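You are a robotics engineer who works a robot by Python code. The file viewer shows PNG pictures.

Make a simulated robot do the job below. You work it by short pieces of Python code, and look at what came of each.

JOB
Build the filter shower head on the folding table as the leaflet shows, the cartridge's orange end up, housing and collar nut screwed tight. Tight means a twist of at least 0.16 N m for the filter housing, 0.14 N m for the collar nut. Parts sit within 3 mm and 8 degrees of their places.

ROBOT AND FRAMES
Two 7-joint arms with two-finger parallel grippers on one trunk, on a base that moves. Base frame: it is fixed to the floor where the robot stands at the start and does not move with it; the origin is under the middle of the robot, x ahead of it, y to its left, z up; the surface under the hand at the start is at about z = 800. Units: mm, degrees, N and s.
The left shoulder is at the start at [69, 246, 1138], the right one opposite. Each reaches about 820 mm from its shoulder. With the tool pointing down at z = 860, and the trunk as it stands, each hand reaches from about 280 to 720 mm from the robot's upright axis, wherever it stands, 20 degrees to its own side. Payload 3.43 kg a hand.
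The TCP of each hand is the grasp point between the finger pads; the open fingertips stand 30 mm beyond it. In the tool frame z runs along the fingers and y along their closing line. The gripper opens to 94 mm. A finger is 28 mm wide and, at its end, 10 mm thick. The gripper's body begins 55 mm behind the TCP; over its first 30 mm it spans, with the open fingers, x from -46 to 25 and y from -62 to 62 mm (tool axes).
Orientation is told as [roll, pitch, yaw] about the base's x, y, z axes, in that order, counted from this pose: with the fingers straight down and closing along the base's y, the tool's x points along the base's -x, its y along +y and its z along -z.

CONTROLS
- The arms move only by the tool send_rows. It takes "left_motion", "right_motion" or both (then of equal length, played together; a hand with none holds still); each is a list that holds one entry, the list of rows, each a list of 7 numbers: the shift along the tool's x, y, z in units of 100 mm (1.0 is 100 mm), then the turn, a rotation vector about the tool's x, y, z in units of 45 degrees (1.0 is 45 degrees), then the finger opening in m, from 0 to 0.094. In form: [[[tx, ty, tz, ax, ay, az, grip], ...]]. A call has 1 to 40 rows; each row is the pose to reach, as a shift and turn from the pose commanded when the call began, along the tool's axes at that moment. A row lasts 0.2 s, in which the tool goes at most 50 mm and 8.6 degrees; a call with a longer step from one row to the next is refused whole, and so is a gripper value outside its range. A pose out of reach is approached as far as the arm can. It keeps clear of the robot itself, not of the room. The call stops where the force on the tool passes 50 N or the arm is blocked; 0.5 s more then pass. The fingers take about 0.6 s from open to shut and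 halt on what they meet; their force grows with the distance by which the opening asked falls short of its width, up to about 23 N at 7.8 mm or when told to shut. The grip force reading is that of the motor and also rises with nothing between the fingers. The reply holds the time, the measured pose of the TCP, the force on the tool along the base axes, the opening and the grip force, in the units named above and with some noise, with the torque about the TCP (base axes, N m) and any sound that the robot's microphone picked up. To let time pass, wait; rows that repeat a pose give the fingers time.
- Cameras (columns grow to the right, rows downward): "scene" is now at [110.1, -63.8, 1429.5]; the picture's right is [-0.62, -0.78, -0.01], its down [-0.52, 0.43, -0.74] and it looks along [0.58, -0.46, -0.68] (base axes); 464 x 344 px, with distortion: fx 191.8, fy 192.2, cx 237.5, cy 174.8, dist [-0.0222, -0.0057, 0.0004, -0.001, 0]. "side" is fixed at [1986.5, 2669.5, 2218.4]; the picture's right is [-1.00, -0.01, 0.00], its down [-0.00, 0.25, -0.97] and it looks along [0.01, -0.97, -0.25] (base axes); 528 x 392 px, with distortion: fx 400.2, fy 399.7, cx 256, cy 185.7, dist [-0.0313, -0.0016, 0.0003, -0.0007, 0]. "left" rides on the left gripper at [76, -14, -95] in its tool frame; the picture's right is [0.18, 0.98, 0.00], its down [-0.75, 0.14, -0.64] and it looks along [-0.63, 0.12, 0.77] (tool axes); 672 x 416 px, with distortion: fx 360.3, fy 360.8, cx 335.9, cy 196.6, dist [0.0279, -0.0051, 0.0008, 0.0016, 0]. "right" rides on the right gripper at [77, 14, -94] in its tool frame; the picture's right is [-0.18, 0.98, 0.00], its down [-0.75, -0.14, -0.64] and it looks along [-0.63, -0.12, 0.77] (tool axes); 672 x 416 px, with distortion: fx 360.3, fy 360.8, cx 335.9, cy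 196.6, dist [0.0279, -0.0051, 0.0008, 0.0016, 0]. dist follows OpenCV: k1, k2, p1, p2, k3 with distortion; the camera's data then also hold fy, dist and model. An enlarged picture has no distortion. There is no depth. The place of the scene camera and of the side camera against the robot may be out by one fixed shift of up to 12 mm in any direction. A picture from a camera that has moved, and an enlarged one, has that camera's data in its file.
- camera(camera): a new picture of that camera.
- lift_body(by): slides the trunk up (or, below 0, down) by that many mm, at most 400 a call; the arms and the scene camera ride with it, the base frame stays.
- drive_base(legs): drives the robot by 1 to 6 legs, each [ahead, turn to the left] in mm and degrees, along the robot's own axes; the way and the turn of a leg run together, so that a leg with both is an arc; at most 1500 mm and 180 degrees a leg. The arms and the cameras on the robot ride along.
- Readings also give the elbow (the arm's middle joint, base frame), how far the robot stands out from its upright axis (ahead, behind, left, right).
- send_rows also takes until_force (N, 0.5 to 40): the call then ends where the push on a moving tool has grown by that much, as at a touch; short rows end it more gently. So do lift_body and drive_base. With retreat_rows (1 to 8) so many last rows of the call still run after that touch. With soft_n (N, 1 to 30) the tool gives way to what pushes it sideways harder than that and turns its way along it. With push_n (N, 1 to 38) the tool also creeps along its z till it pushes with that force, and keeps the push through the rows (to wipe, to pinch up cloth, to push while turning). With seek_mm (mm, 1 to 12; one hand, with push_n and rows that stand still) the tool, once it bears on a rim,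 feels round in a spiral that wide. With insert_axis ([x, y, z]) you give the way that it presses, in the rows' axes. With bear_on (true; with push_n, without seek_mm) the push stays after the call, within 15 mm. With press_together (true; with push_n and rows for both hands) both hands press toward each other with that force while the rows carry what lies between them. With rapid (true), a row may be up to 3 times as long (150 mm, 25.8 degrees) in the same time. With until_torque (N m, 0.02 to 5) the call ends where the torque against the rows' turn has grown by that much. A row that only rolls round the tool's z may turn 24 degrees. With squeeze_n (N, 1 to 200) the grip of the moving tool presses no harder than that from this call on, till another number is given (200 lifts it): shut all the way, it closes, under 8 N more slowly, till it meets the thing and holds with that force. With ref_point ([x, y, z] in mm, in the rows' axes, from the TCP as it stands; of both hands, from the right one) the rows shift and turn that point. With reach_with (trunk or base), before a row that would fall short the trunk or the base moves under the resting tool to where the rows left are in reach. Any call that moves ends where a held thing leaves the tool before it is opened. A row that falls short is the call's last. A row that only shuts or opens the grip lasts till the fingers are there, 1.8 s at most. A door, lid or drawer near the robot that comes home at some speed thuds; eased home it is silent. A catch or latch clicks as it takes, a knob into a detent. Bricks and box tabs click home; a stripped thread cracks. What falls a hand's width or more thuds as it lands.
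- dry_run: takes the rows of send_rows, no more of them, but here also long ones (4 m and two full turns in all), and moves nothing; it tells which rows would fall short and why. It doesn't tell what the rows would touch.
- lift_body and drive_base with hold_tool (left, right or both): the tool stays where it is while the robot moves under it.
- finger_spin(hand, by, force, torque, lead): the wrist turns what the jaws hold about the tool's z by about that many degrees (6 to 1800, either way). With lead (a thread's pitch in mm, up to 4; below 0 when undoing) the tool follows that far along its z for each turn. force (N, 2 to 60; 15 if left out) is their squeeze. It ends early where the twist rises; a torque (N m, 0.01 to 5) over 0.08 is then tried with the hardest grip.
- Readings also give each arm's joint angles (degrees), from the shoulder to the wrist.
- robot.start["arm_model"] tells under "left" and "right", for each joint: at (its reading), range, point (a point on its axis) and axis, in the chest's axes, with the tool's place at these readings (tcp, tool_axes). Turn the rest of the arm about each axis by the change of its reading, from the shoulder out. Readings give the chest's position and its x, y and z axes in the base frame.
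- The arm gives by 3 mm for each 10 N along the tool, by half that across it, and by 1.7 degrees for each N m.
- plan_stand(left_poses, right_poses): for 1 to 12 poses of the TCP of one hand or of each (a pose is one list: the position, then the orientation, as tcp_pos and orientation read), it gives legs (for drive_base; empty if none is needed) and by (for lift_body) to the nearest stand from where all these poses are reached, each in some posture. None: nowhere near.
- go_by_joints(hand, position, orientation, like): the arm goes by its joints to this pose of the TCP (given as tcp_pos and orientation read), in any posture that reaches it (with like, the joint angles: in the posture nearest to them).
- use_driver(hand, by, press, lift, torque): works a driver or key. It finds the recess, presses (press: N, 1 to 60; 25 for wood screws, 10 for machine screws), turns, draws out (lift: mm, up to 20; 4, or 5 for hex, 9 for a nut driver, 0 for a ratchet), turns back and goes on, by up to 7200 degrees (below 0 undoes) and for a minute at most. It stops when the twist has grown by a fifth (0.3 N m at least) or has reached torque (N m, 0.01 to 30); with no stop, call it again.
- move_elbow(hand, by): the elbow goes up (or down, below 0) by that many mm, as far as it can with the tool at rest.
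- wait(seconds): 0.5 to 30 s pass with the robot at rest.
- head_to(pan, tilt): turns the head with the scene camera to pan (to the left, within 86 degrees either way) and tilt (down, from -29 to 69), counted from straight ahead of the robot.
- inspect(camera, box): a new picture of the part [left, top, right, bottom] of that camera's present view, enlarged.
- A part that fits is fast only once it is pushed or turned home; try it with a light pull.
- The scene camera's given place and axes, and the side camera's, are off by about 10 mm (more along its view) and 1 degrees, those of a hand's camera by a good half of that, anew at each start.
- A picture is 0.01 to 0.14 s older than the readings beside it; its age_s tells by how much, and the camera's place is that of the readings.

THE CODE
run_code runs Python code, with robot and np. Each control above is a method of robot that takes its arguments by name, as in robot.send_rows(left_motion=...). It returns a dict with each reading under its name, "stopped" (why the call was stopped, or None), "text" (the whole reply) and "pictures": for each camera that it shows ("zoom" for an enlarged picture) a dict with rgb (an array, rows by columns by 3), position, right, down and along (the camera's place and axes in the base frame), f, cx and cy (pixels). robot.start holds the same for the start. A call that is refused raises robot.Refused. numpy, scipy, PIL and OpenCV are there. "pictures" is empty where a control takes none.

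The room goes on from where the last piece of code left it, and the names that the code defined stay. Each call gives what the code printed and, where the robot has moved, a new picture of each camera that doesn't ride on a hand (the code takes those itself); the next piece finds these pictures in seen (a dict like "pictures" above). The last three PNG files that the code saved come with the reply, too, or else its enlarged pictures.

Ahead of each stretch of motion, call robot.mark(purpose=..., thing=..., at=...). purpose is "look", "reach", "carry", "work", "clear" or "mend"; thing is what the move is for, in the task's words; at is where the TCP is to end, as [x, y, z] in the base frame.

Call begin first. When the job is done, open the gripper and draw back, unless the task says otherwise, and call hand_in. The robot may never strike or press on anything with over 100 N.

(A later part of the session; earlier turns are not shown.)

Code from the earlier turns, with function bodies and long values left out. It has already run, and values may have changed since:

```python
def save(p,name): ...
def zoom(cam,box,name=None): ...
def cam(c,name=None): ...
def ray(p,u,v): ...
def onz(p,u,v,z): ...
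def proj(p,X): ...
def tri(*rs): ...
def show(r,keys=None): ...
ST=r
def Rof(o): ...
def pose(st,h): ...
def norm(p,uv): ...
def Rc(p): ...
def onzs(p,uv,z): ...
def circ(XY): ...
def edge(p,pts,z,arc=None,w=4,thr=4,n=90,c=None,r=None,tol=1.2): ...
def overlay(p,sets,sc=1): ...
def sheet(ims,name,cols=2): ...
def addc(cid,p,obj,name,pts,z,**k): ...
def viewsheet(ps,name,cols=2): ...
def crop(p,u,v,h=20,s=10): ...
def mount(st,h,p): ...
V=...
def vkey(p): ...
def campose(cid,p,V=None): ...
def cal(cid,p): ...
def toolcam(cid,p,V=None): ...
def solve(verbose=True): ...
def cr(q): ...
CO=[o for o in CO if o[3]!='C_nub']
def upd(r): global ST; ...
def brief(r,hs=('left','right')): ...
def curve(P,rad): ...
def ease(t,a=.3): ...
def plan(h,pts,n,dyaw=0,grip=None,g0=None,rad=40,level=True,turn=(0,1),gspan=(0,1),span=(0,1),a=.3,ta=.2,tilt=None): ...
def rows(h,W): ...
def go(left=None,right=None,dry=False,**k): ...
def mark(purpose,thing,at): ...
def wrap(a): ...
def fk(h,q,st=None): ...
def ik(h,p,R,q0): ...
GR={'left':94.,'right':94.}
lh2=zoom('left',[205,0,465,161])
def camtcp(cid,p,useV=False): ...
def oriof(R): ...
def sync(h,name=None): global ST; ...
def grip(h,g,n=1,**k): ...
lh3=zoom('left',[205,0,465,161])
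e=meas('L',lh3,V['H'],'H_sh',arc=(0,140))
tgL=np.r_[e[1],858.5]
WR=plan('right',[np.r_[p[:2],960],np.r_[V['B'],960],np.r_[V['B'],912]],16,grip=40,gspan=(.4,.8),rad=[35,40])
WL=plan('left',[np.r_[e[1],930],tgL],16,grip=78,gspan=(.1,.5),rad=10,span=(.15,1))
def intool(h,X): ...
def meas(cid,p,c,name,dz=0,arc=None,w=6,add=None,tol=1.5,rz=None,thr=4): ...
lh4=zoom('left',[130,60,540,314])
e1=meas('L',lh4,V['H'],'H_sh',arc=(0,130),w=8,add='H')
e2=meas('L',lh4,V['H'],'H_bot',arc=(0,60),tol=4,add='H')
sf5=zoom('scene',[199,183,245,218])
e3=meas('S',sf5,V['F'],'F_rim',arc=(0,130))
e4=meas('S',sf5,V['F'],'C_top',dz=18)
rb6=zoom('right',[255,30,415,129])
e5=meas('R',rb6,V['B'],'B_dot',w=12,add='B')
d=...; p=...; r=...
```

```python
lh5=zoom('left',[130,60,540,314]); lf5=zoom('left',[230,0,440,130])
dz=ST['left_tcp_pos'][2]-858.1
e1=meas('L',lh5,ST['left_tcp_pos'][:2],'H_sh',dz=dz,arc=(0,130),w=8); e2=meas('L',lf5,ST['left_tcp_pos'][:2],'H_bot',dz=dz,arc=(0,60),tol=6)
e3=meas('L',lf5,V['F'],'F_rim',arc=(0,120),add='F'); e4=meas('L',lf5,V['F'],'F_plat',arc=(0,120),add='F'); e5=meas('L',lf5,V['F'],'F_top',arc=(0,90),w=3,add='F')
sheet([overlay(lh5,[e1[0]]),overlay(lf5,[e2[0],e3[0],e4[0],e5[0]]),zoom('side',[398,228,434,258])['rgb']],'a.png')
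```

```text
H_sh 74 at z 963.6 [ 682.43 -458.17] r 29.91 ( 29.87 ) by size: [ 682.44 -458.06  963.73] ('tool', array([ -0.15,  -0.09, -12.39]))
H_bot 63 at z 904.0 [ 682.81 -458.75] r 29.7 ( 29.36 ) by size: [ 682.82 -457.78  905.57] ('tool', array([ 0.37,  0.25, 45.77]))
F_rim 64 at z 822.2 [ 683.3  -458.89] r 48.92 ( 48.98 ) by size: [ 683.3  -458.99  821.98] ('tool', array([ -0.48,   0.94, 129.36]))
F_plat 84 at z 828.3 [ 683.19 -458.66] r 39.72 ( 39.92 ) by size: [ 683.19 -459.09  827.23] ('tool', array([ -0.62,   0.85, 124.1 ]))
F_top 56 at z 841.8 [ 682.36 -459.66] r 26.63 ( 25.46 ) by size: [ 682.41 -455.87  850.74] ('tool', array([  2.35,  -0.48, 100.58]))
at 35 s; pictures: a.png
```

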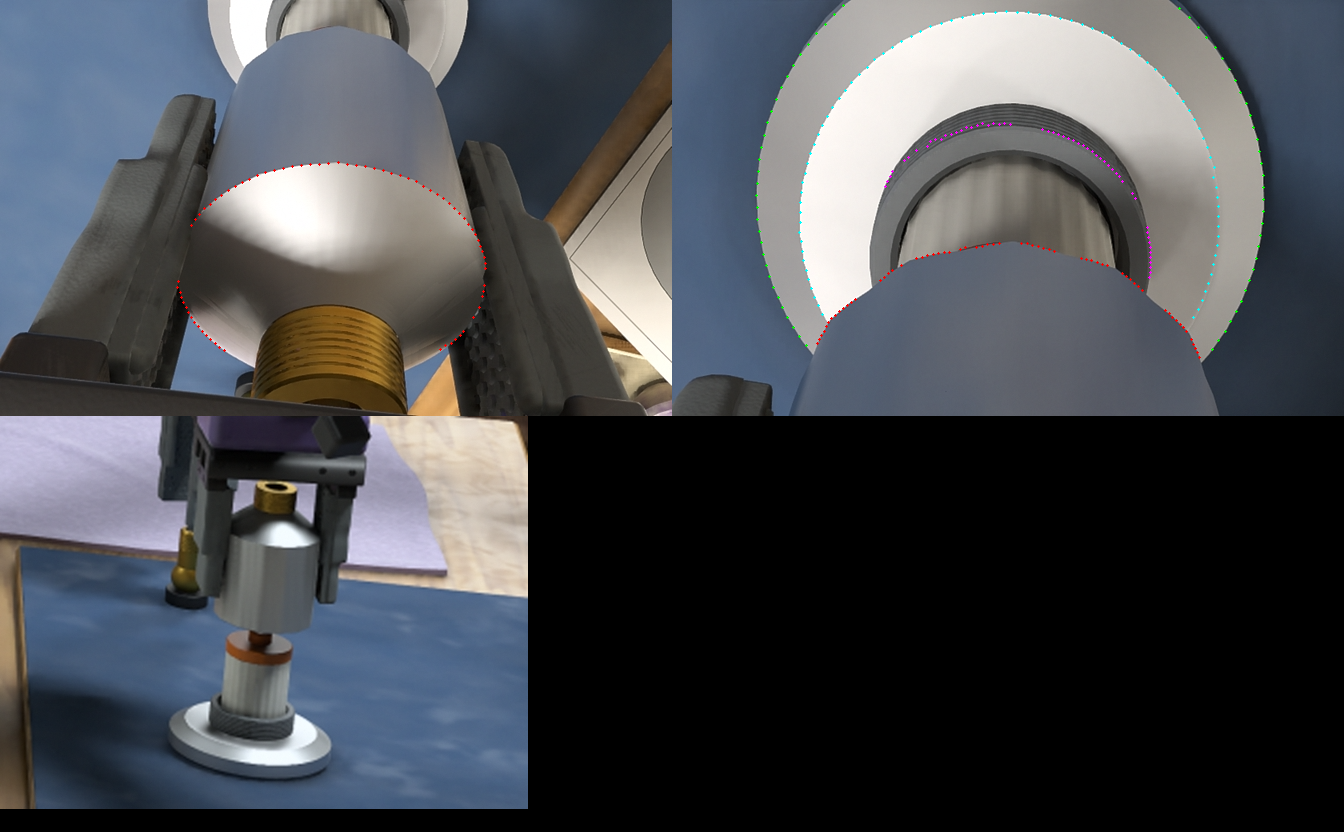

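```python
CO.pop()
p=np.array(ST['left_tcp_pos']); xy=p[:2]+[.6,-.8]; tg=np.r_[xy,876]
mark('carry','filter housing',tg)
r=go(plan('left',[np.r_[xy,935],tg],20,rad=5,a=.2),None,until_force=5)
L6=sync('left','a.png')
def facecheck(name='b.png',dzh=None):
    z=zoom('left',[110,0,570,285]); t=ST['left_tcp_pos']
    e1=meas('L',z,t[:2],'H_sh',dz=(t[2]-858.1) if dzh is None else dzh,arc=(0,130),w=8)
    e3=meas('L',z,V['F'],'F_rim',arc=(0,100),w=8); e4=meas('L',z,V['F'],'F_plat',arc=(0,100),w=8)
    print('shoulder over plateau',e1[3][2]-e4[3][2],e1[3][2]-e3[3][2]-6.1)
    sheet([overlay(z,[e1[0],e3[0],e4[0]]),zoom('side',[402,234,428,258])['rgb']],name); return z
z=facecheck()
```

```text
stopped: stopped in row 19 (left hand): the force on the tool changed by as much as was asked; the commanded pose now lies on the row's line, as far along as the tool got | clock 39.6
left tcp_pos=[681.9, -458.9, 884.0] orientation=[-0.1, 0.0, -100.1] wrist_force=[0.9, 0.2, 1.3] torque=[0.09, 0.09, 0.02] opening=59.4 finger_force=23.0 joint angles=[116.6, 1.8, 39.8, 78.7, 117.2, 64.1, 132.4]
  > left joints allow a turn about the tool's z of: [300.0, -40.0]
  > stopped in row 19 (left hand): the force on the tool changed by as much as was asked; the commanded pose now lies on the row's line, as far along as the tool got
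sync left [ 682.47 -458.39  885.83] [ -0.3    0.   -99.94]
H_sh 74 at z 898.1 [ 682.45 -458.74] r 29.93 ( 29.87 ) by size: [ 682.45 -458.58  898.28] ('tool', array([ -0.19,  -0.05, -12.45]))
F_rim 86 at z 822.2 [ 682.5  -459.08] r 49.27 ( 48.98 ) by size: [ 682.51 -458.58  823.16] ('tool', array([-0.19,  0.4 , 62.66]))
F_plat 85 at z 828.3 [ 682.4  -458.81] r 39.95 ( 39.92 ) by size: [ 682.4  -458.76  828.42] ('tool', array([-0.38,  0.3 , 57.41]))
shoulder over plateau 69.8557976180864 69.01132116423096
at 40 s; pictures: scene, side, a.png, b.png
```

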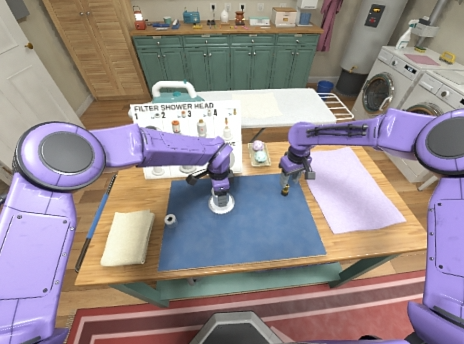

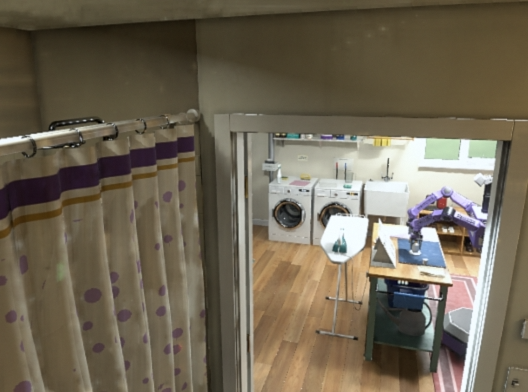

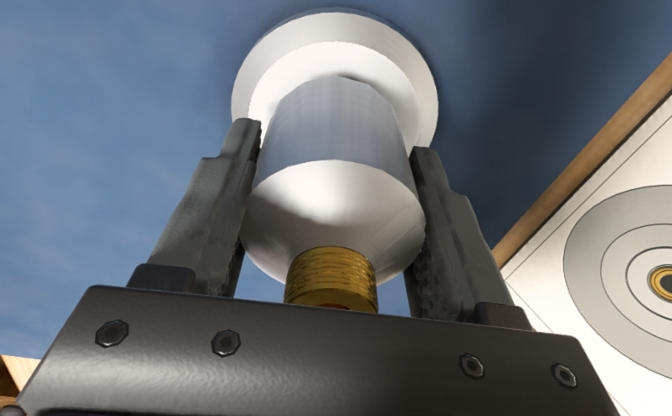

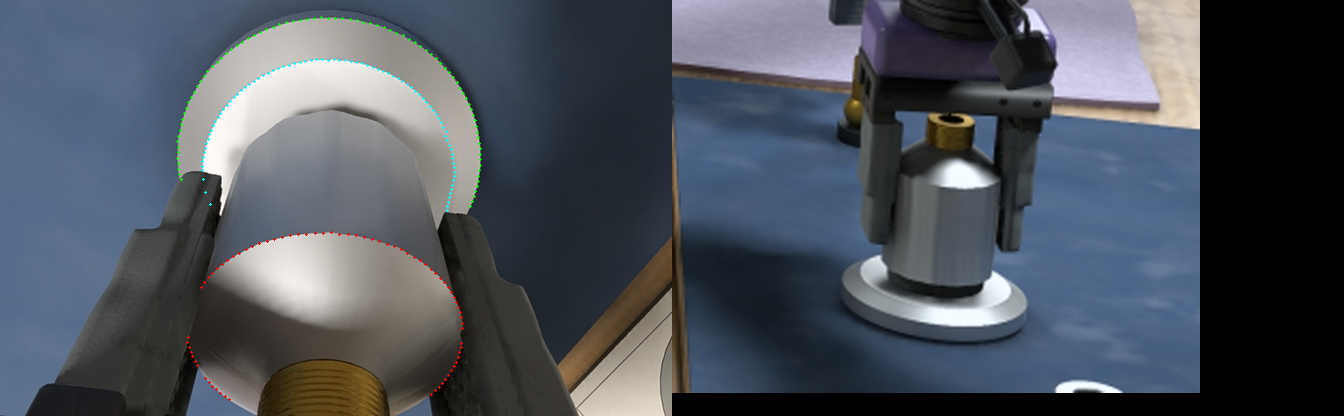

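```python
def rollrows(ang,step,g,a=.15):
    n=max(2,int(np.ceil(abs(ang)/step/(1-a)))); w=ease(np.arange(1,n+1)/n,a)
    return [[0,0,0,0,0,float(ang*x/45),g/1000] for x in w]
def raw(h,R_,**k):
    r=upd(robot.send_rows(**{h+'_motion':[R_]},**k)); GR[h]=R_[-1][6]*1000; brief(r,[h]); return r
mark('work','filter housing',np.r_[ST['left_tcp_pos'][:2],876])
r=raw('left',rollrows(285,20,0),push_n=8,until_torque=.22)
L7=sync('left'); z=facecheck()
```

```text
stopped: None | clock 43.6
left tcp_pos=[682.7, -457.4, 881.1] orientation=[-0.3, 0.0, -24.7] wrist_force=[1.7, -0.1, 6.2] torque=[0.09, 0.08, 0.05] opening=59.4 finger_force=22.9 joint angles=[106.2, 10.9, 55.6, 78.6, 93.1, 75.4, -148.3]
  > left joints allow a turn about the tool's z of: [20.0, -320.0]
sync left [ 682.44 -459.01  882.64] [ -0.43  -0.03 -24.69]
H_sh 86 at z 894.9 [ 682.8  -459.11] r 29.94 ( 29.87 ) by size: [ 682.6  -459.06  895.13] ('tool', array([ -0.17,  -0.08, -12.49]))
F_rim 86 at z 822.2 [ 682.68 -459.23] r 49.01 ( 48.98 ) by size: [ 682.62 -459.21  822.36] ('tool', array([-0.22,  0.35, 60.27]))
F_plat 78 at z 828.3 [ 682.58 -459.14] r 39.89 ( 39.92 ) by size: [ 682.65 -459.16  828.2 ] ('tool', array([-0.23,  0.36, 54.43]))
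shoulder over plateau 66.92628654901 66.66311106961601
at 44 s; pictures: scene, side, b.png
```

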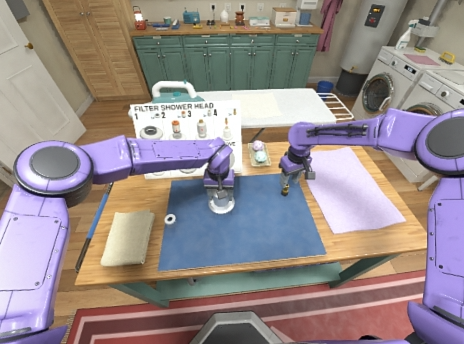

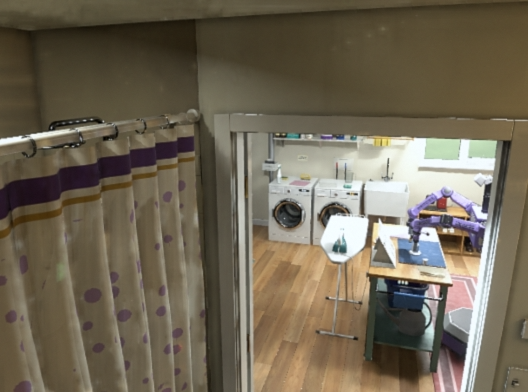

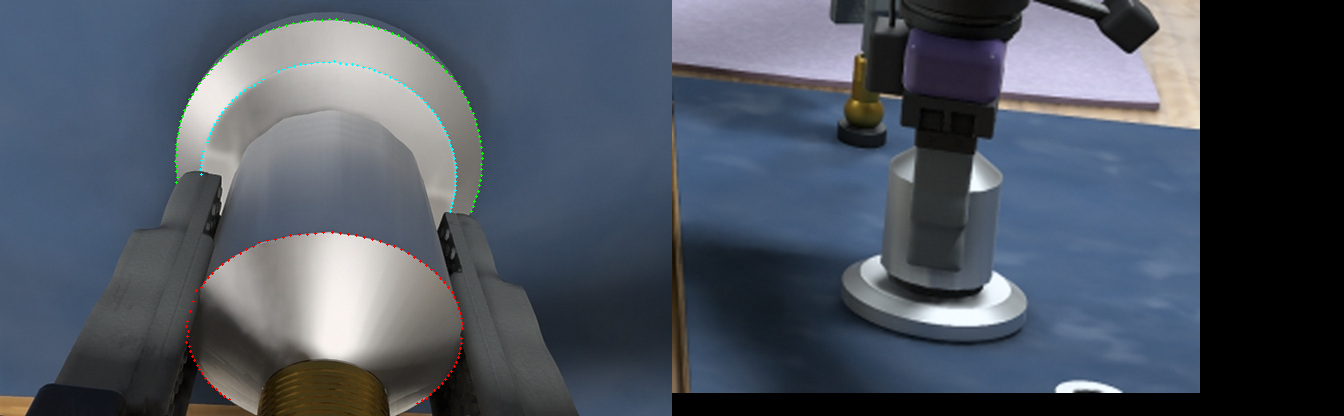

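```python
def regrip(h,ang,op,up=1.8,dxy=(0,0)):
    s=[dxy[0]/100,dxy[1]/100,-up/100]
    R_=[[0,0,0,0,0,0,op/1000]]
    if up or any(dxy): R_.append(s+[0,0,-4/45,op/1000])
    R_+=[s+[0,0,x[5]-4/45,x[6]] for x in rollrows(-ang+4,23.5,op,a=.1)]
    R_.append(R_[-1][:6]+[0.])
    return raw(h,R_)
mark('work','filter housing',np.r_[ST['left_tcp_pos'][:2],878])
r=regrip('left',290,70)
assert r['stopped'] is None and 56<r['left_opening']<62
r=raw('left',rollrows(290,20,0),push_n=8,until_torque=.22)
L7=sync('left'); z=facecheck()
```

```text
stopped: None | clock 49.2
left tcp_pos=[682.6, -458.7, 880.7] orientation=[0.2, 0.0, -94.9] wrist_force=[-0.5, 0.1, 0.1] torque=[-0.05, -0.01, -0.02] opening=59.6 finger_force=23.2 joint angles=[110.2, 7.7, 49.4, 78.7, 101.3, 70.7, 141.3]
  > left joints allow a turn about the tool's z of: [310.0, -30.0]
stopped: None | clock 53.4
left tcp_pos=[682.4, -459.9, 878.2] orientation=[0.2, 0.0, -24.8] wrist_force=[-0.4, 1.8, 6.2] torque=[0.07, 0.07, 0.03] opening=59.6 finger_force=22.7 joint angles=[104.6, 11.1, 57.1, 78.1, 90.5, 76.9, -148.2]
  > left joints allow a turn about the tool's z of: [20.0, -320.0]
sync left [ 682.33 -459.99  878.16] [  0.13   0.06 -24.61]
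H_sh 84 at z 890.5 [ 684.63 -460.68] r 30.49 ( 29.87 ) by size: [ 682.93 -460.23  892.11] ('tool', array([ -0.63,   0.06, -13.95]))
F_rim 85 at z 822.2 [ 682.64 -460.19] r 48.81 ( 48.98 ) by size: [ 682.92 -460.27  821.73] ('tool', array([-0.7 , -0.13, 56.43]))
F_plat 72 at z 828.3 [ 682.55 -460.11] r 39.73 ( 39.92 ) by size: [ 682.95 -460.22  827.62] ('tool', array([-0.71, -0.07, 50.54]))
shoulder over plateau 64.48517178565271 64.27936744447007
at 53 s; pictures: scene, side, b.png
```

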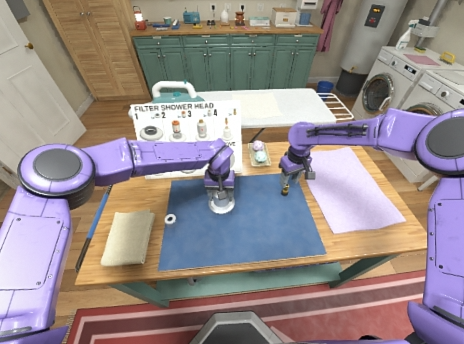

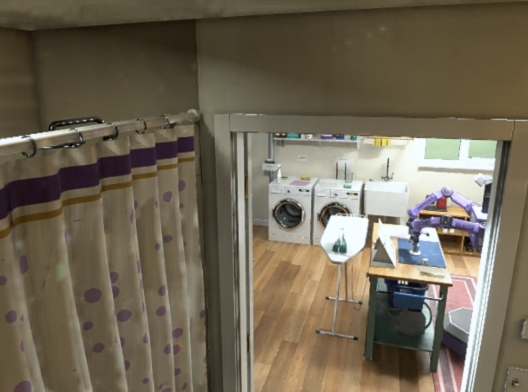

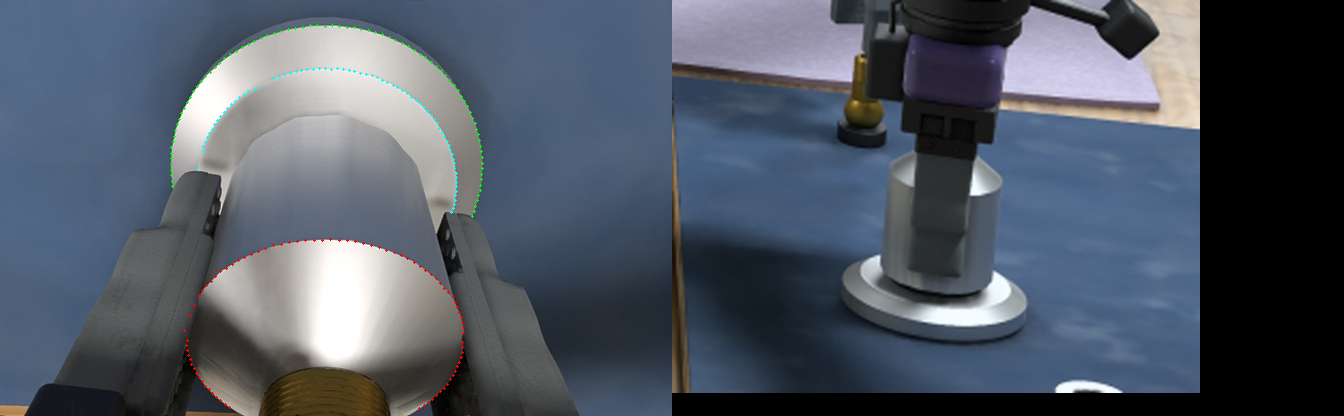

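```python
mark('work','filter housing',np.r_[ST['left_tcp_pos'][:2],876])
r=regrip('left',290,70,up=3.2)
assert r['stopped'] is None and 56<r['left_opening']<62
r=raw('left',rollrows(290,18,0),push_n=10,until_torque=.2)
L7=sync('left'); V['F2']=np.array([682.9,-460.2])
def facecheck(name='b.png',sh=-13.5):
    z=zoom('left',[110,0,570,285]); t=ST['left_tcp_pos']
    e1=meas('L',z,t[:2],'H_sh',dz=t[2]-sh-V['H_sh'][1],arc=(0,120),w=12)
    e3=meas('L',z,t[:2],'F_rim',arc=(0,100),w=8); e4=meas('L',z,t[:2],'F_plat',arc=(0,100),w=8)
    print('shoulder over plateau',e1[3][2]-e4[3][2],e1[3][2]-e3[3][2]-6.1)
    sheet([overlay(z,[e1[0],e3[0],e4[0]]),zoom('side',[402,234,428,258])['rgb']],name); return z
del V['F2']
z=facecheck()
```

```text
stopped: None | clock 58.5
left tcp_pos=[682.3, -460.0, 877.9] orientation=[0.3, 0.0, -95.0] wrist_force=[0.1, 0.0, 0.2] torque=[-0.01, -0.02, 0.03] opening=59.7 finger_force=23.1 joint angles=[105.0, 11.3, 56.8, 78.7, 90.6, 76.3, 142.2]
  > left joints allow a turn about the tool's z of: [310.0, -30.0]
stopped: None | clock 62.9
left tcp_pos=[682.5, -459.9, 876.0] orientation=[0.1, 0.0, -24.9] wrist_force=[1.0, 0.7, 10.0] torque=[0.25, 0.26, 0.05] opening=59.7 finger_force=22.8 joint angles=[103.4, 11.6, 58.4, 78.0, 88.6, 77.6, -148.0]
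  > left joints allow a turn about the tool's z of: [20.0, -320.0]
sync left [ 682.77 -459.29  877.15] [  0.04   0.05 -24.66]
H_sh 84 at z 890.6 [ 684.29 -459.78] r 30.17 ( 29.87 ) by size: [ 683.48 -459.56  891.43] ('tool', array([ -0.75,   0.06, -14.28]))
F_rim 84 at z 822.2 [ 684.21 -459.9 ] r 49.4 ( 48.98 ) by size: [ 683.49 -459.7   823.52] ('tool', array([-0.87, -0.11, 53.62]))
F_plat 76 at z 828.3 [ 684.09 -459.75] r 40.17 ( 39.92 ) by size: [ 683.58 -459.61  829.2 ] ('tool', array([-0.91,  0.01, 47.94]))
shoulder over plateau 62.226497967809905 61.80788903016187
at 63 s; pictures: scene, side, b.png
```

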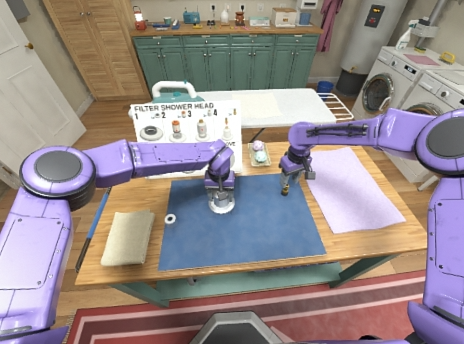

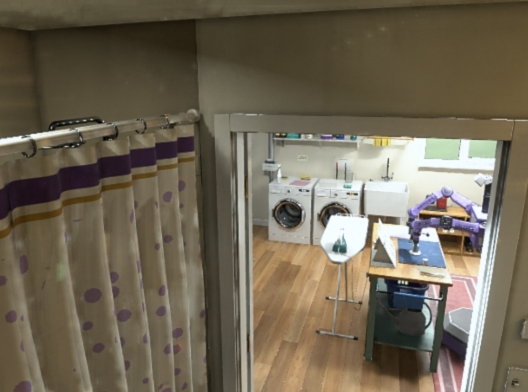

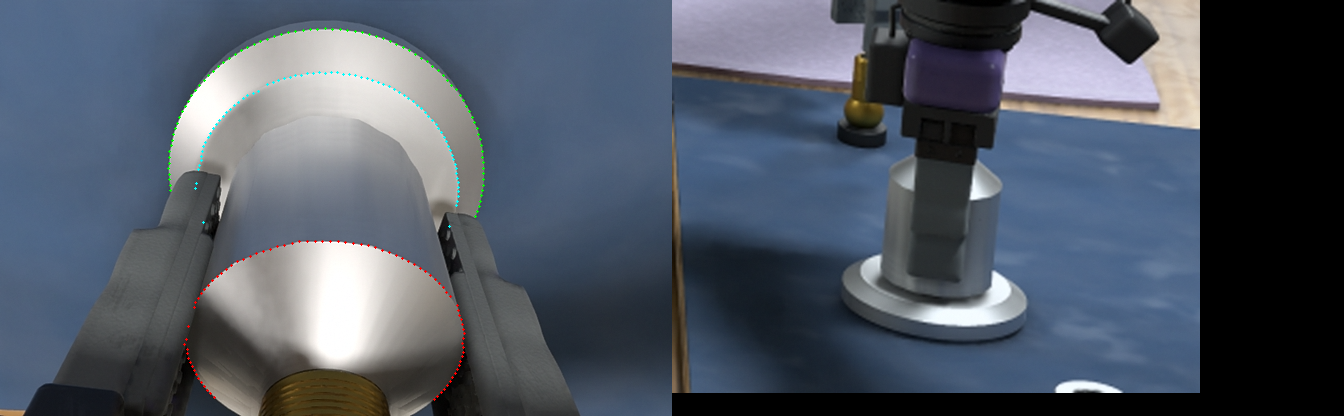

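```python
mark('work','filter housing',np.r_[ST['left_tcp_pos'][:2],875])
r=regrip('left',295,70,up=3.8)
assert r['stopped'] is None and 56<r['left_opening']<62
y0=r['left_joint angles'][6]
r=raw('left',rollrows(300,10,0,a=.1),push_n=14,until_torque=.22)
print('turned',y0-r['left_joint angles'][6])
L7=sync('left'); z=facecheck(sh=-14)
```

```text
stopped: None | clock 68.5
left tcp_pos=[682.5, -459.7, 875.7] orientation=[0.2, 0.0, -89.9] wrist_force=[-0.7, 0.1, 0.0] torque=[-0.01, 0.01, 0.01] opening=58.8 finger_force=23.0 joint angles=[101.2, 13.2, 61.9, 78.6, 83.7, 80.1, 147.2]
  > left joints allow a turn about the tool's z of: [310.0, -20.0]
stopped: stopped in row 25 (left hand): the torque grew by the amount asked; the commanded pose is now the measured one | clock 74.0
left tcp_pos=[683.4, -459.2, 873.6] orientation=[0.0, 0.2, 63.0] wrist_force=[-1.2, 0.8, 5.1] torque=[0.08, 0.11, -0.22] opening=58.8 finger_force=23.0 joint angles=[102.1, 12.3, 60.0, 77.9, 86.6, 78.6, -60.5]
  > left joints allow a turn about the tool's z of: [110.0, -230.0]
  > stopped in row 25 (left hand): the torque grew by the amount asked; the commanded pose is now the measured one
turned 207.7
sync left [ 683.57 -460.82  874.16] [-0.04  0.17 62.99]
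H_sh 84 at z 888.2 [ 684.23 -459.19] r 30.11 ( 29.87 ) by size: [ 684.02 -459.83  888.79] ('tool', array([ -1.04,   0.03, -14.63]))
F_rim 84 at z 822.2 [ 684.12 -459.64] r 49.14 ( 48.98 ) by size: [ 684.04 -459.92  822.74] ('tool', array([-1.17,  0.04, 51.42]))
F_plat 60 at z 828.3 [ 683.98 -459.84] r 39.9 ( 39.92 ) by size: [ 684.   -459.8   828.26] ('tool', array([-1.24,  0.12, 45.9 ]))
shoulder over plateau 60.53824499410814 59.95424051584009
at 74 s; pictures: scene, side, b.png
```

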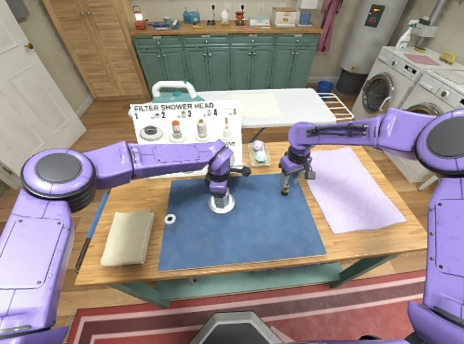

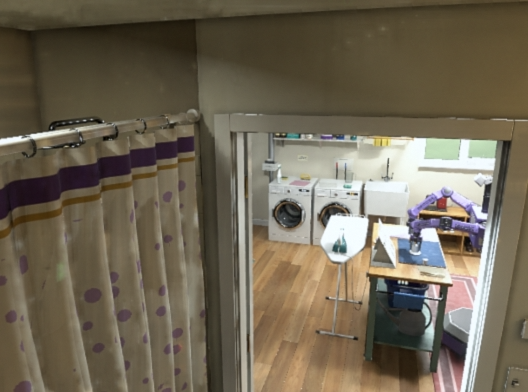

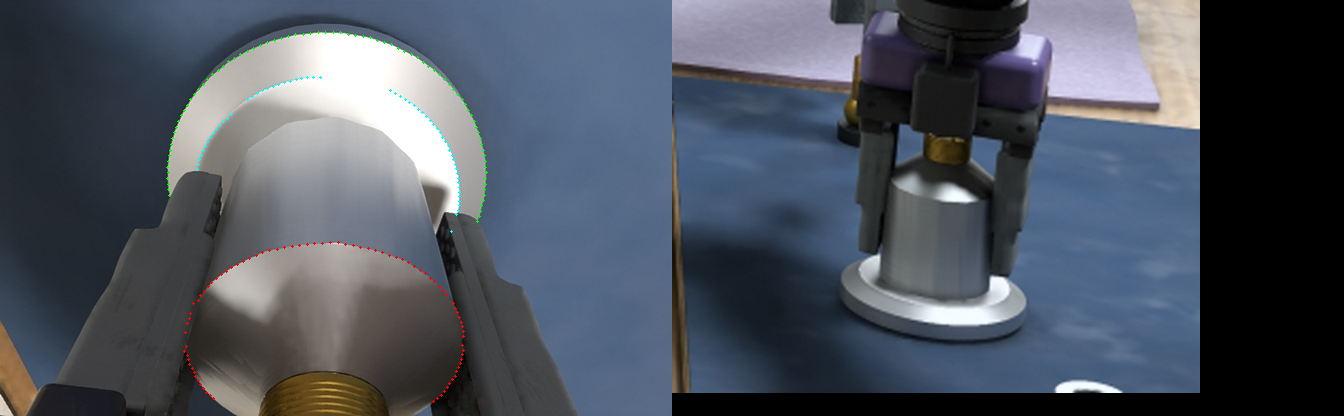

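```python
mark('work','filter housing',ST['left_tcp_pos'])
y0=ST['left_joint angles'][6]
R_=[[0,0,0,0,0,a/45,0] for a in (0.3,0.6,1,1.5,2,2.7,3.5,4.5,5.5,6.5,7.5,8.5,9.5,10.5,11.5,12.5)]
r=raw('left',R_,push_n=14,until_torque=.52)
print('turned',y0-r['left_joint angles'][6])
```

```text
stopped: stopped in row 13 (left hand): the torque grew by the amount asked; the commanded pose is now the measured one | clock 78.1
left tcp_pos=[683.3, -461.2, 872.7] orientation=[0.0, 0.2, 56.1] wrist_force=[-2.1, 0.6, 2.3] torque=[0.03, 0.04, -0.04] opening=58.8 finger_force=22.7 joint angles=[102.1, 12.1, 60.0, 77.7, 86.7, 78.6, -67.3]
  > left joints allow a turn about the tool's z of: [100.0, -240.0]
  > stopped in row 13 (left hand): the torque grew by the amount asked; the commanded pose is now the measured one
turned 6.799999999999997
at 78 s; pictures: scene, side
```

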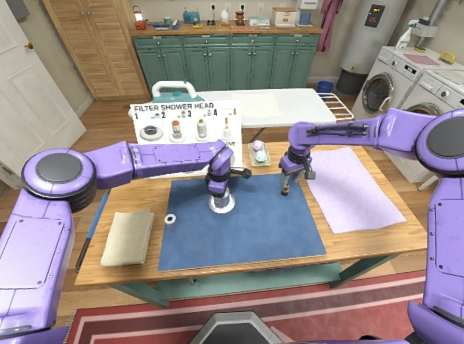

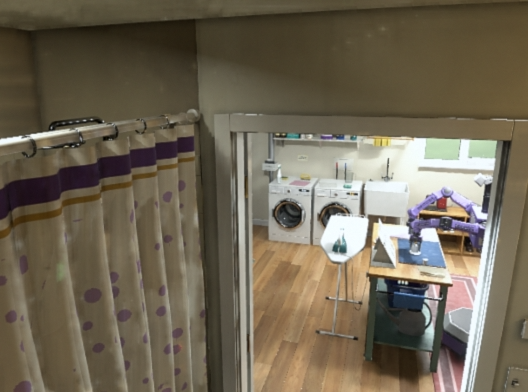

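```python
R7=sync('right'); rb7=zoom('right',[255,30,415,129]); q=cal('R',rb7)
def pick(q,pts,z,**k):
    e,c,r_=edge(q,pts,z,**k); print(len(e),c,round(r_,2)); return e,c,r_
E=[pick(q,[(286,342),(335,297),(385,341),(336,388)],863.8),
   pick(q,[(269,342),(335,280),(404,341),(336,403)],863.8),
   pick(q,[(270,205),(335,165),(398,203)],836,arc=(0,60)),
   pick(q,[(225,140),(335,58),(440,130)],818,arc=(0,70)),
   pick(q,[(240,90),(335,34),(430,90)],810.5,arc=(0,60))]
o=q['position']
c0=o[:2]+(E[0][1]-o[:2])*V['B_dot'][0]/E[0][2]; print('axis by size',c0, V['B'])
for (e,c,r_),z in zip(E,(863.8,863.8,836,818,810.5)):
    s=np.linalg.norm(c0-o[:2])/np.linalg.norm(c-o[:2]); print('z',o[2]+(z-o[2])*s,'r',r_*s)
sdb=zoom('side',[402,229,418,245]); scb=zoom('scene',[270,176,302,200])
sheet([overlay(rb7,[e[0] for e in E]),sdb['rgb'],scb['rgb']],'a.png')
lf=zoom('scene',[212,106,244,144],'b.png'); lf2=zoom('scene',[140,140,204,180],'c.png')
```

```text
sync right [ 630.9  -709.73  909.9 ] [ 0.05 -0.09 -0.15]
90 [ 633.23 -708.56] 5.13
88 [ 633.15 -708.55] 6.91
90 [ 633.36 -708.58] 8.15
85 [ 633.4  -708.57] 14.3
90 [ 632.74 -708.46] 14.14
axis by size [ 632.68 -708.47] [ 631.25 -707.57]
z 864.8818696427714 r 5.090215459159309
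z 864.735884458092 r 6.863980183845513
z 837.616399248917 r 8.076625506450775
z 819.8608292119873 r 14.160578765477334
z 810.6552428696357 r 14.127752327906155
at 78 s; pictures: a.png, b.png, c.png
```

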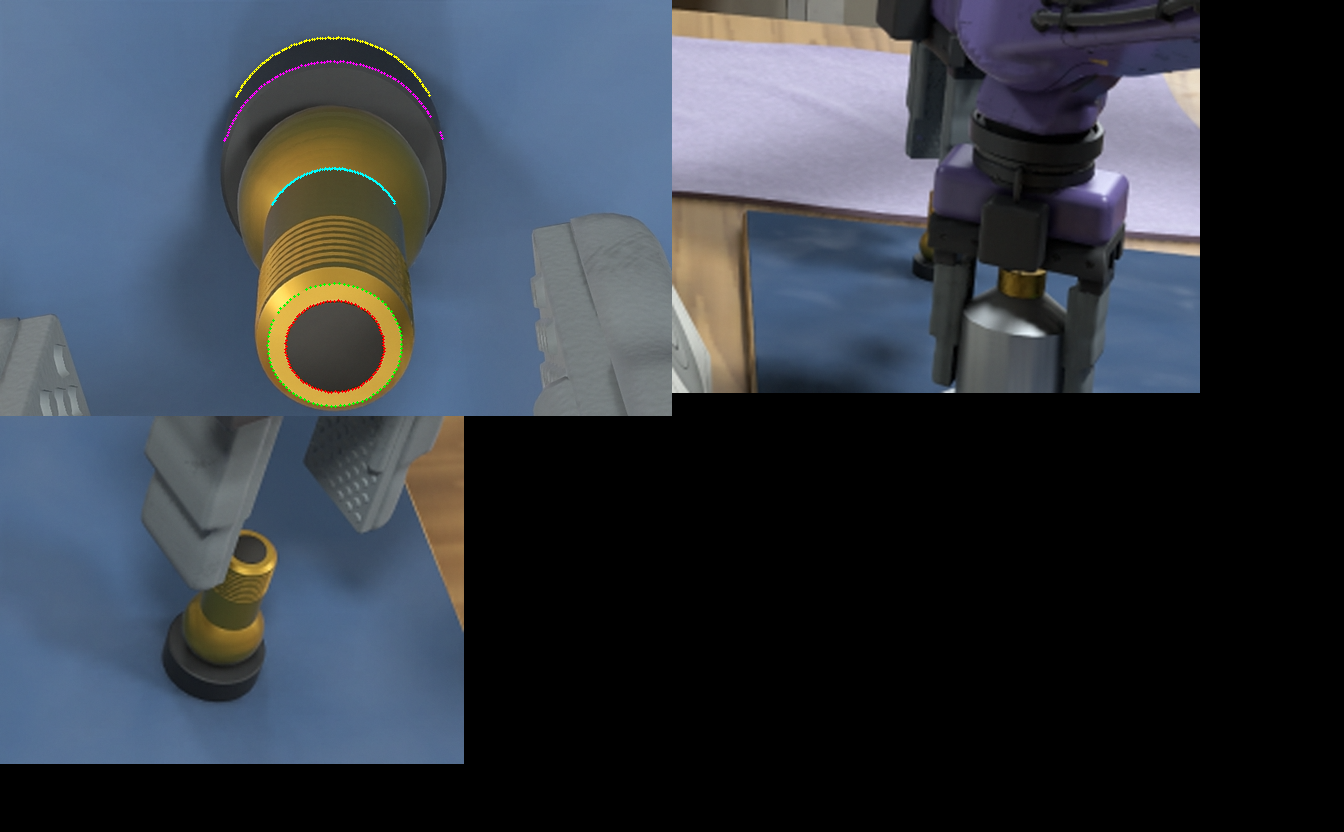

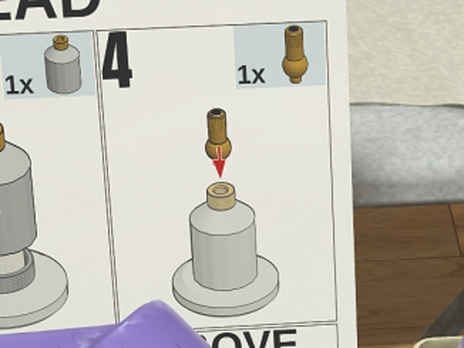

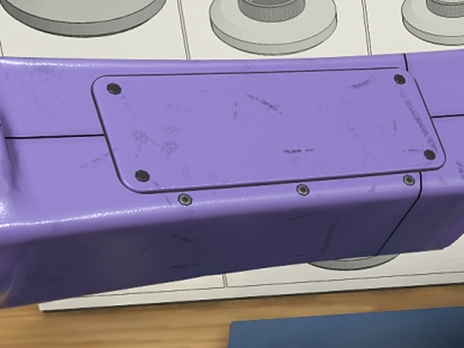

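```python
sync('left'); p=np.array(ST['left_tcp_pos'])
mark('clear','filter housing',np.r_[p[:2],975])
r=grip('left',76)
sync('left'); sync('right'); p=np.array(ST['left_tcp_pos'])
tgR=np.r_[np.array(ST['right_tcp_pos'][:2])+[1.8,1.25],872.5]
WL=plan('left',[np.r_[p[:2],985],np.r_[V['N'],985],np.r_[V['N'],902]],21,dyaw=124,grip=62,gspan=(.5,.85),rad=[35,60],turn=(.12,1),ta=.15)
WR=plan('right',[np.r_[tgR[:2],898],tgR],21,grip=36,rad=5,span=(.45,1),gspan=(.45,.55))
d=go(WL,WR,dry=True)
if 'every row is in reach' in d['text']:
    mark('reach','ball joint',tgR); r=go(WL,WR)
L8=sync('left','a.png'); R8=sync('right','b.png')
sf8=zoom('scene',[193,172,251,218],'c.png')
```

```text
sync left [ 682.62 -459.33  873.96] [-0.    0.11 56.14]
stopped: None | clock 78.6
left tcp_pos=[683.1, -460.2, 873.5] orientation=[0.1, 0.2, 56.1] wrist_force=[-0.3, -0.2, 0.2] torque=[0.01, 0.0, 0.01] opening=76.2 finger_force=0.0 joint angles=[101.9, 12.0, 60.0, 77.4, 86.7, 78.6, -67.5]
  > left_mean force: [-0.42, 0.42, 0.84]
  > right_mean force: [-0.49, -0.08, 0.1]
  > left joints allow a turn about the tool's z of: [100.0, -240.0]
sync left [ 684.4  -462.21  873.26] [-0.09  0.17 56.13]
sync right [ 631.47 -710.09  909.67] [ 0.07 -0.06 -0.15]
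every row is in reach
stopped: None | clock 83.4
left tcp_pos=[671.9, -266.8, 900.5] orientation=[0.2, -0.2, 180.0] wrist_force=[0.5, -0.5, 0.8] torque=[0.0, -0.02, -0.01] opening=62.0 finger_force=0.0 joint angles=[115.0, 49.5, 52.8, 112.3, 76.1, 80.4, 53.3]
right tcp_pos=[632.2, -708.6, 871.0] orientation=[0.1, -0.1, -0.2] wrist_force=[-0.1, 0.2, 0.7] torque=[-0.02, -0.03, -0.03] opening=35.7 finger_force=0.0 joint angles=[119.9, 16.6, 23.4, 79.9, -22.7, -58.2, 20.3]
  > left joints allow a turn about the tool's z of: [220.0, -120.0]
  > right joints allow a turn about the tool's z of: [190.0, -220.0]
sync left [ 673.08 -266.98  901.04] [   0.11   -0.09 -179.93]
sync right [ 630.75 -708.64  870.68] [ 0.12  0.06 -0.17]
at 83 s; pictures: scene, side, a.png, b.png, c.png
```

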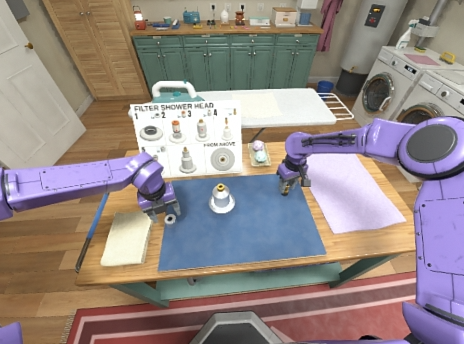

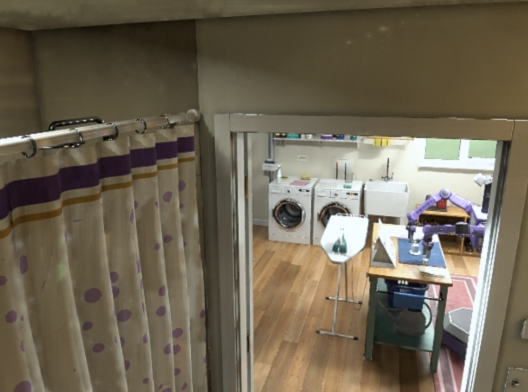

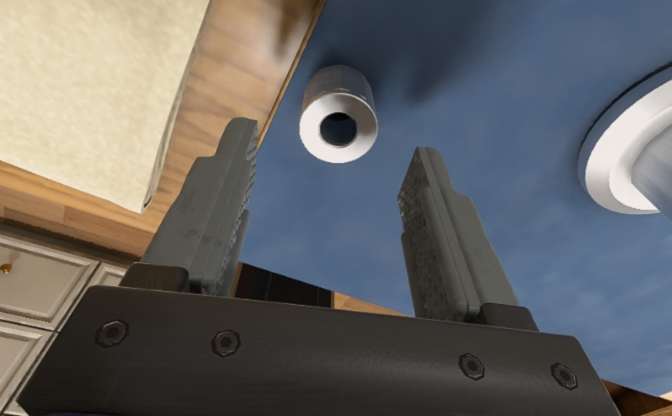

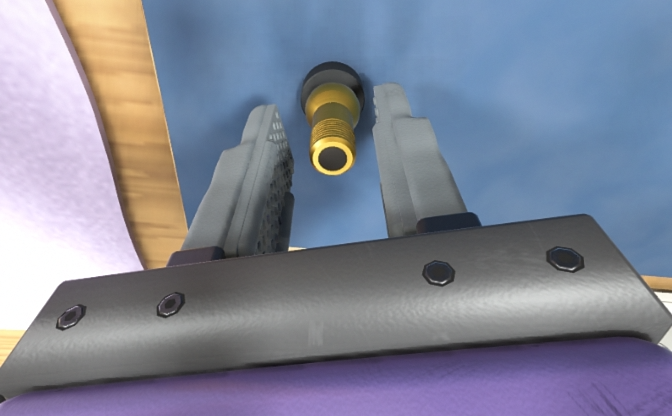

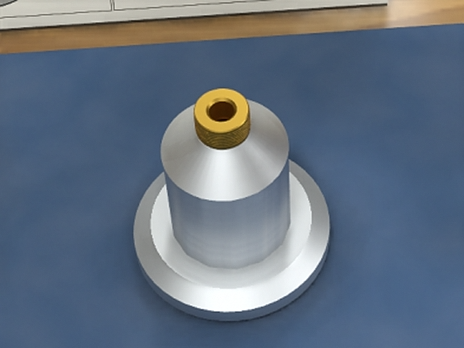

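```python
rb8=zoom('right',[230,55,435,182]); q=cal('R',rb8)
def full2zoom(P_,z,uv): 
    n=norm(P_,uv); return n*z['f']+[z['cx'],z['cy']]
c=onz(cal('R',R8),333,158,863.8)[:2]
e1=meas('R',rb8,c,'B_dot',w=6); e2=meas('R',rb8,e1[1],'B_ring',rz=(6.865,863.8),w=5)
e3=meas('S',sf8,[683.5,-460],'F_rim',arc=(0,130)); e4=meas('S',sf8,[683.5,-460],'H_sh',dz=18,arc=(0,140)); e5=meas('S',sf8,[683.5,-460],'H_top',dz=18,w=3)
ln8=zoom('left',[250,58,430,169]); c=onz(cal('L',L8),338.5,129,844.6)[:2]; e6=meas('L',ln8,c,'N_top',arc=(180,100),w=8)
sheet([overlay(rb8,[e1[0],e2[0]]),overlay(sf8,[e3[0],e4[0],e5[0]]),overlay(ln8,[e6[0]])],'a.png')
# hole in the housing top, from the earlier close view
q=cal('L',lh2)
pick(q,[(293,325),(330,293),(368,325),(330,359)],899.2,w=2); pick(q,[(299,322),(330,294),(361,322),(330,350)],898.2,w=2)
```

```text
B_dot 90 at z 863.8 [ 630.18 -707.82] r 5.09 ( 5.09 ) by size: [ 630.19 -707.82  863.75] ('tool', array([0.56, 0.8 , 6.93]))
B_ring 89 at z 863.8 [ 630.06 -707.8 ] r 6.85 ( 6.87 ) by size: [ 630.26 -707.83  863.5 ] ('tool', array([0.49, 0.79, 7.19]))
F_rim 90 at z 822.2 [ 682.56 -459.31] r 48.94 ( 48.98 ) by size: [ 682.84 -459.39  821.79] 
H_sh 90 at z 888.4 [ 682.6  -459.24] r 29.81 ( 29.87 ) by size: [ 683.4  -459.46  887.25] 
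H_top 89 at z 917.2 [ 682.51 -459.07] r 12.32 ( 12.28 ) by size: [ 681.29 -458.72  918.88] 
N_top 79 at z 844.6 [ 673.07 -269.35] r 18.05 ( 18.49 ) by size: [ 671.07 -269.74  841.01] ('tool', array([-1.92,  2.65, 60.04]))
85 [ 594.59 -265.58] 6.97
72 [ 594.73 -265.54] 5.75
at 83 s; pictures: a.png
```

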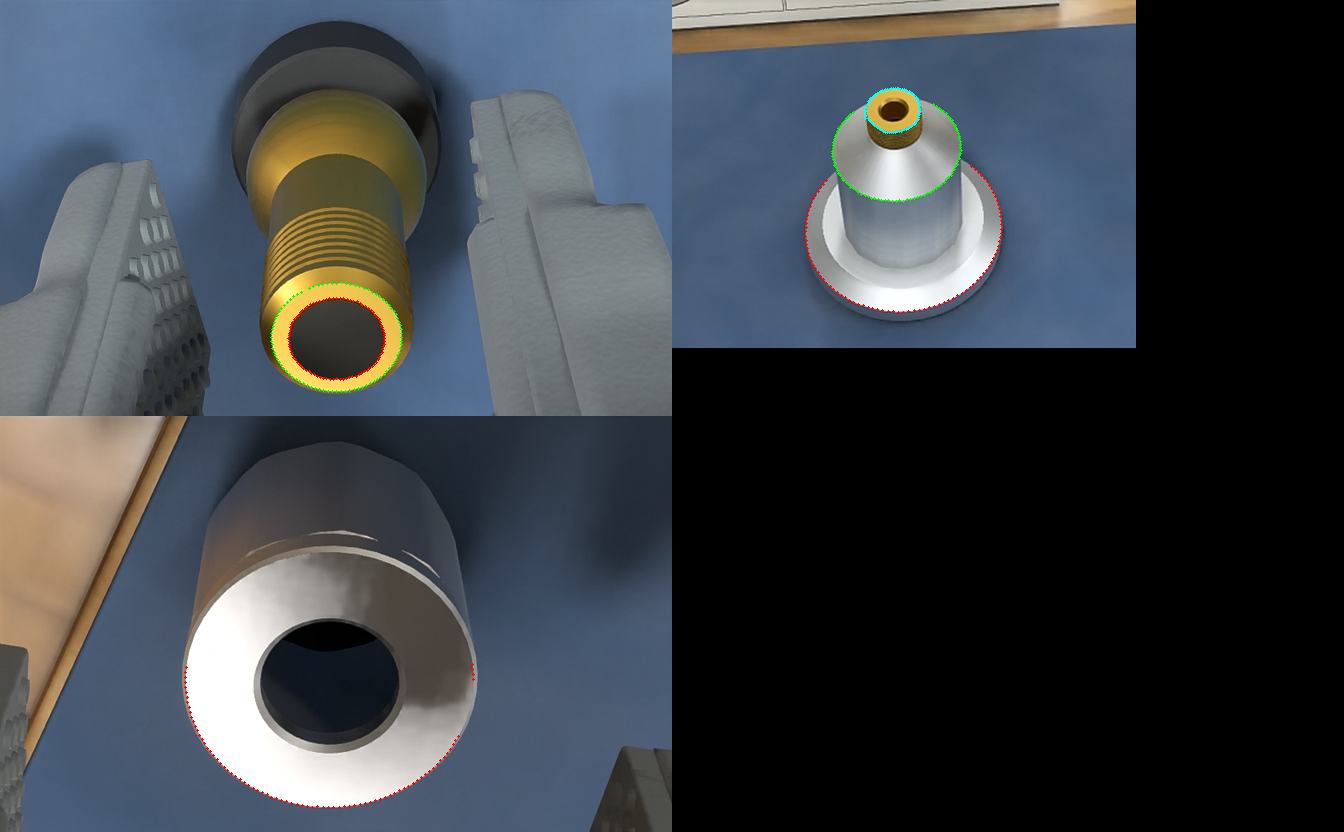

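```python
r=raw('right',[[0.003,0.007,0,0,0,0,0]],squeeze_n=16)
R9=sync('right')
A=np.array([683.4,-459.7])
if 12<r['right_opening']<19:
    p=np.array(ST['right_tcp_pos']); tg=np.r_[A,988]
    W=plan('right',[np.r_[p[:2],1010],np.r_[A,1010],tg],18,rad=[95,22],a=.35)
    d=go(None,W,dry=True)
    if 'every row is in reach' in d['text']:
        mark('carry','ball joint',tg); r=go(None,W)
R10=sync('right','a.png')
rb10=zoom('right',[200,25,465,189],'b.png')
sheet([zoom('side',[402,226,428,252])['rgb'],zoom('scene',[270,176,302,200])['rgb']],'c.png')
```

```text
stopped: None | clock 84.5
right tcp_pos=[632.5, -707.3, 870.6] orientation=[0.1, 0.0, -0.2] wrist_force=[-0.7, 1.0, -0.3] torque=[0.0, 0.01, 0.03] opening=14.8 finger_force=15.1 joint angles=[119.9, 16.5, 23.4, 80.0, -22.7, -58.2, 20.4]
  > right joints allow a turn about the tool's z of: [190.0, -220.0]
sync right [ 631.75 -707.41  870.26] [ 0.1   0.01 -0.12]
every row is in reach
stopped: None | clock 88.6
right tcp_pos=[684.9, -458.6, 986.9] orientation=[0.1, 0.0, -0.2] wrist_force=[0.5, -0.4, -0.3] torque=[0.01, 0.01, 0.01] opening=14.7 finger_force=14.8 joint angles=[128.4, -10.9, 37.0, 68.9, -3.3, -76.0, 44.3]
  > right joints allow a turn about the tool's z of: [50.0, -270.0]
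sync right [ 683.43 -459.32  988.25] [ 0.09  0.02 -0.12]
at 89 s; pictures: scene, side, a.png, b.png, c.png
```

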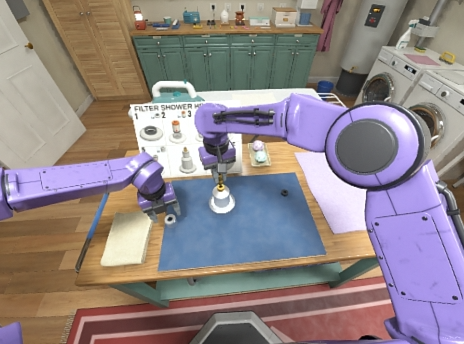

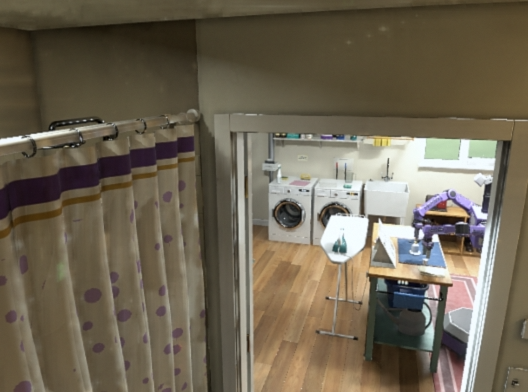

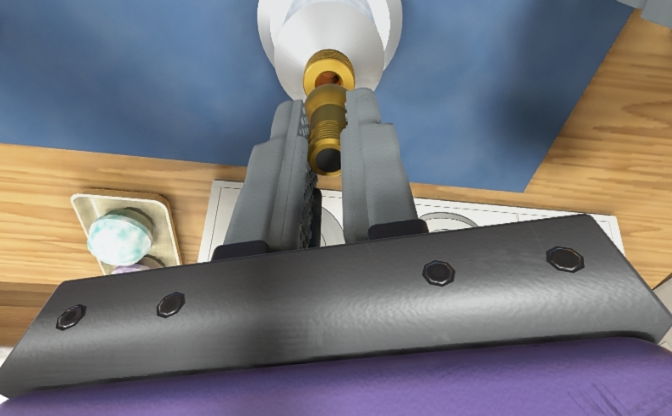

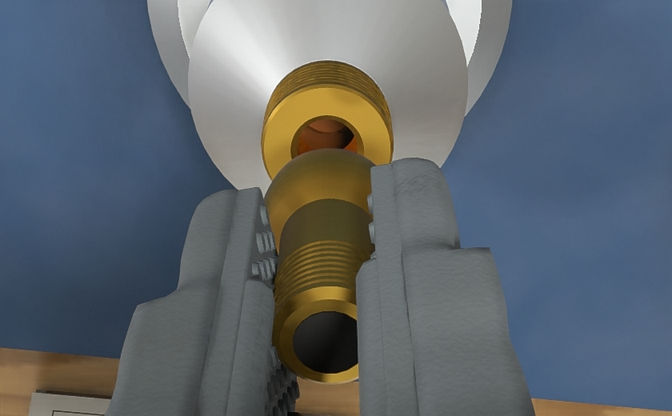

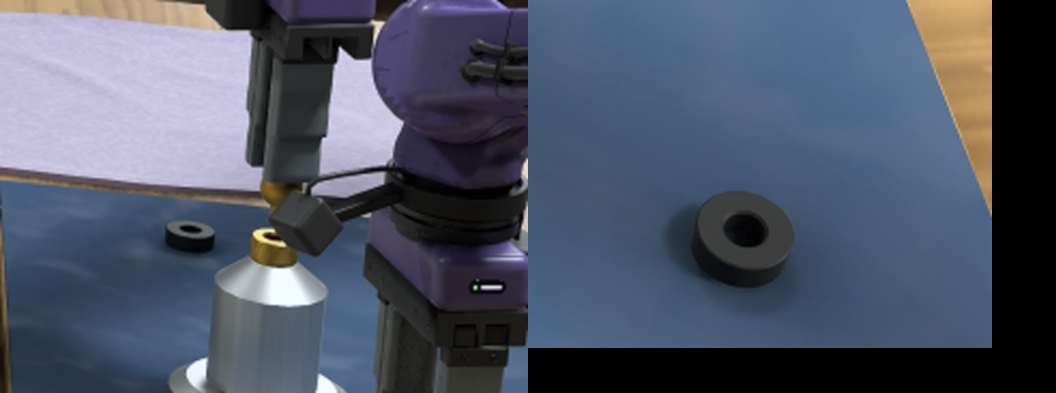

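```python
t=ST['right_tcp_pos']; q=cal('R',rb10); zt=t[2]-6.8
c=onz(q,327,342,zt)[:2]
e1=meas('R',rb10,c,'B_dot',rz=(5.09,zt),w=4); e2=meas('R',rb10,c,'B_neck',rz=(8.08,zt-27.2),arc=(0,55),w=4)
e3=meas('R',rb10,A,'H_sh',dz=18,arc=(0,130),w=6); e4=meas('R',rb10,e3[1],'H_top',dz=18,arc=(0,110),w=4); e5=meas('R',rb10,e3[1],'H_hole',rz=(6.97,917.2),arc=(0,100),w=3)
for e,z in((e1,zt),(e2,zt-27.2),(e3,888.4),(e4,917.2),(e5,917.2)): print(intool('right',np.r_[e[1],z]))
sheet([overlay(rb10,[e[0] for e in(e1,e2,e3,e4,e5)],2),],'a.png',1); z=zoom('scene',[203,168,239,198],'b.png')
```

```text
B_dot 76 at z 981.4 [ 683.25 -459.55] r 5.11 ( 5.09 ) by size: [ 682.93 -459.48  981.94] ('tool', array([ 0.5 , -0.17,  6.31]))
B_neck 85 at z 954.2 [ 683.31 -459.57] r 8.15 ( 8.08 ) by size: [ 682.68 -459.44  955.43] ('tool', array([ 0.74, -0.18, 32.82]))
H_sh 48 at z 888.4 [ 683.09 -460.4 ] r 29.81 ( 29.87 ) by size: [ 683.23 -460.43  887.99] ('tool', array([  0.16,  -1.26, 100.25]))
H_top 76 at z 917.2 [ 683.   -460.32] r 12.54 ( 12.28 ) by size: [ 681.58 -460.01  920.67] ('tool', array([ 1.82, -0.8 , 67.58]))
H_hole 89 at z 917.2 [ 683.17 -460.39] r 6.96 ( 6.97 ) by size: [ 683.24 -460.4   917.03] ('tool', array([ 0.16, -1.19, 71.22]))
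[ 0.18 -0.24  6.8 ]
[ 0.11 -0.31 34.  ]
[ 0.3  -1.23 99.85]
[ 0.4  -1.11 71.05]
[ 0.24 -1.18 71.05]
at 89 s; pictures: a.png, b.png
```

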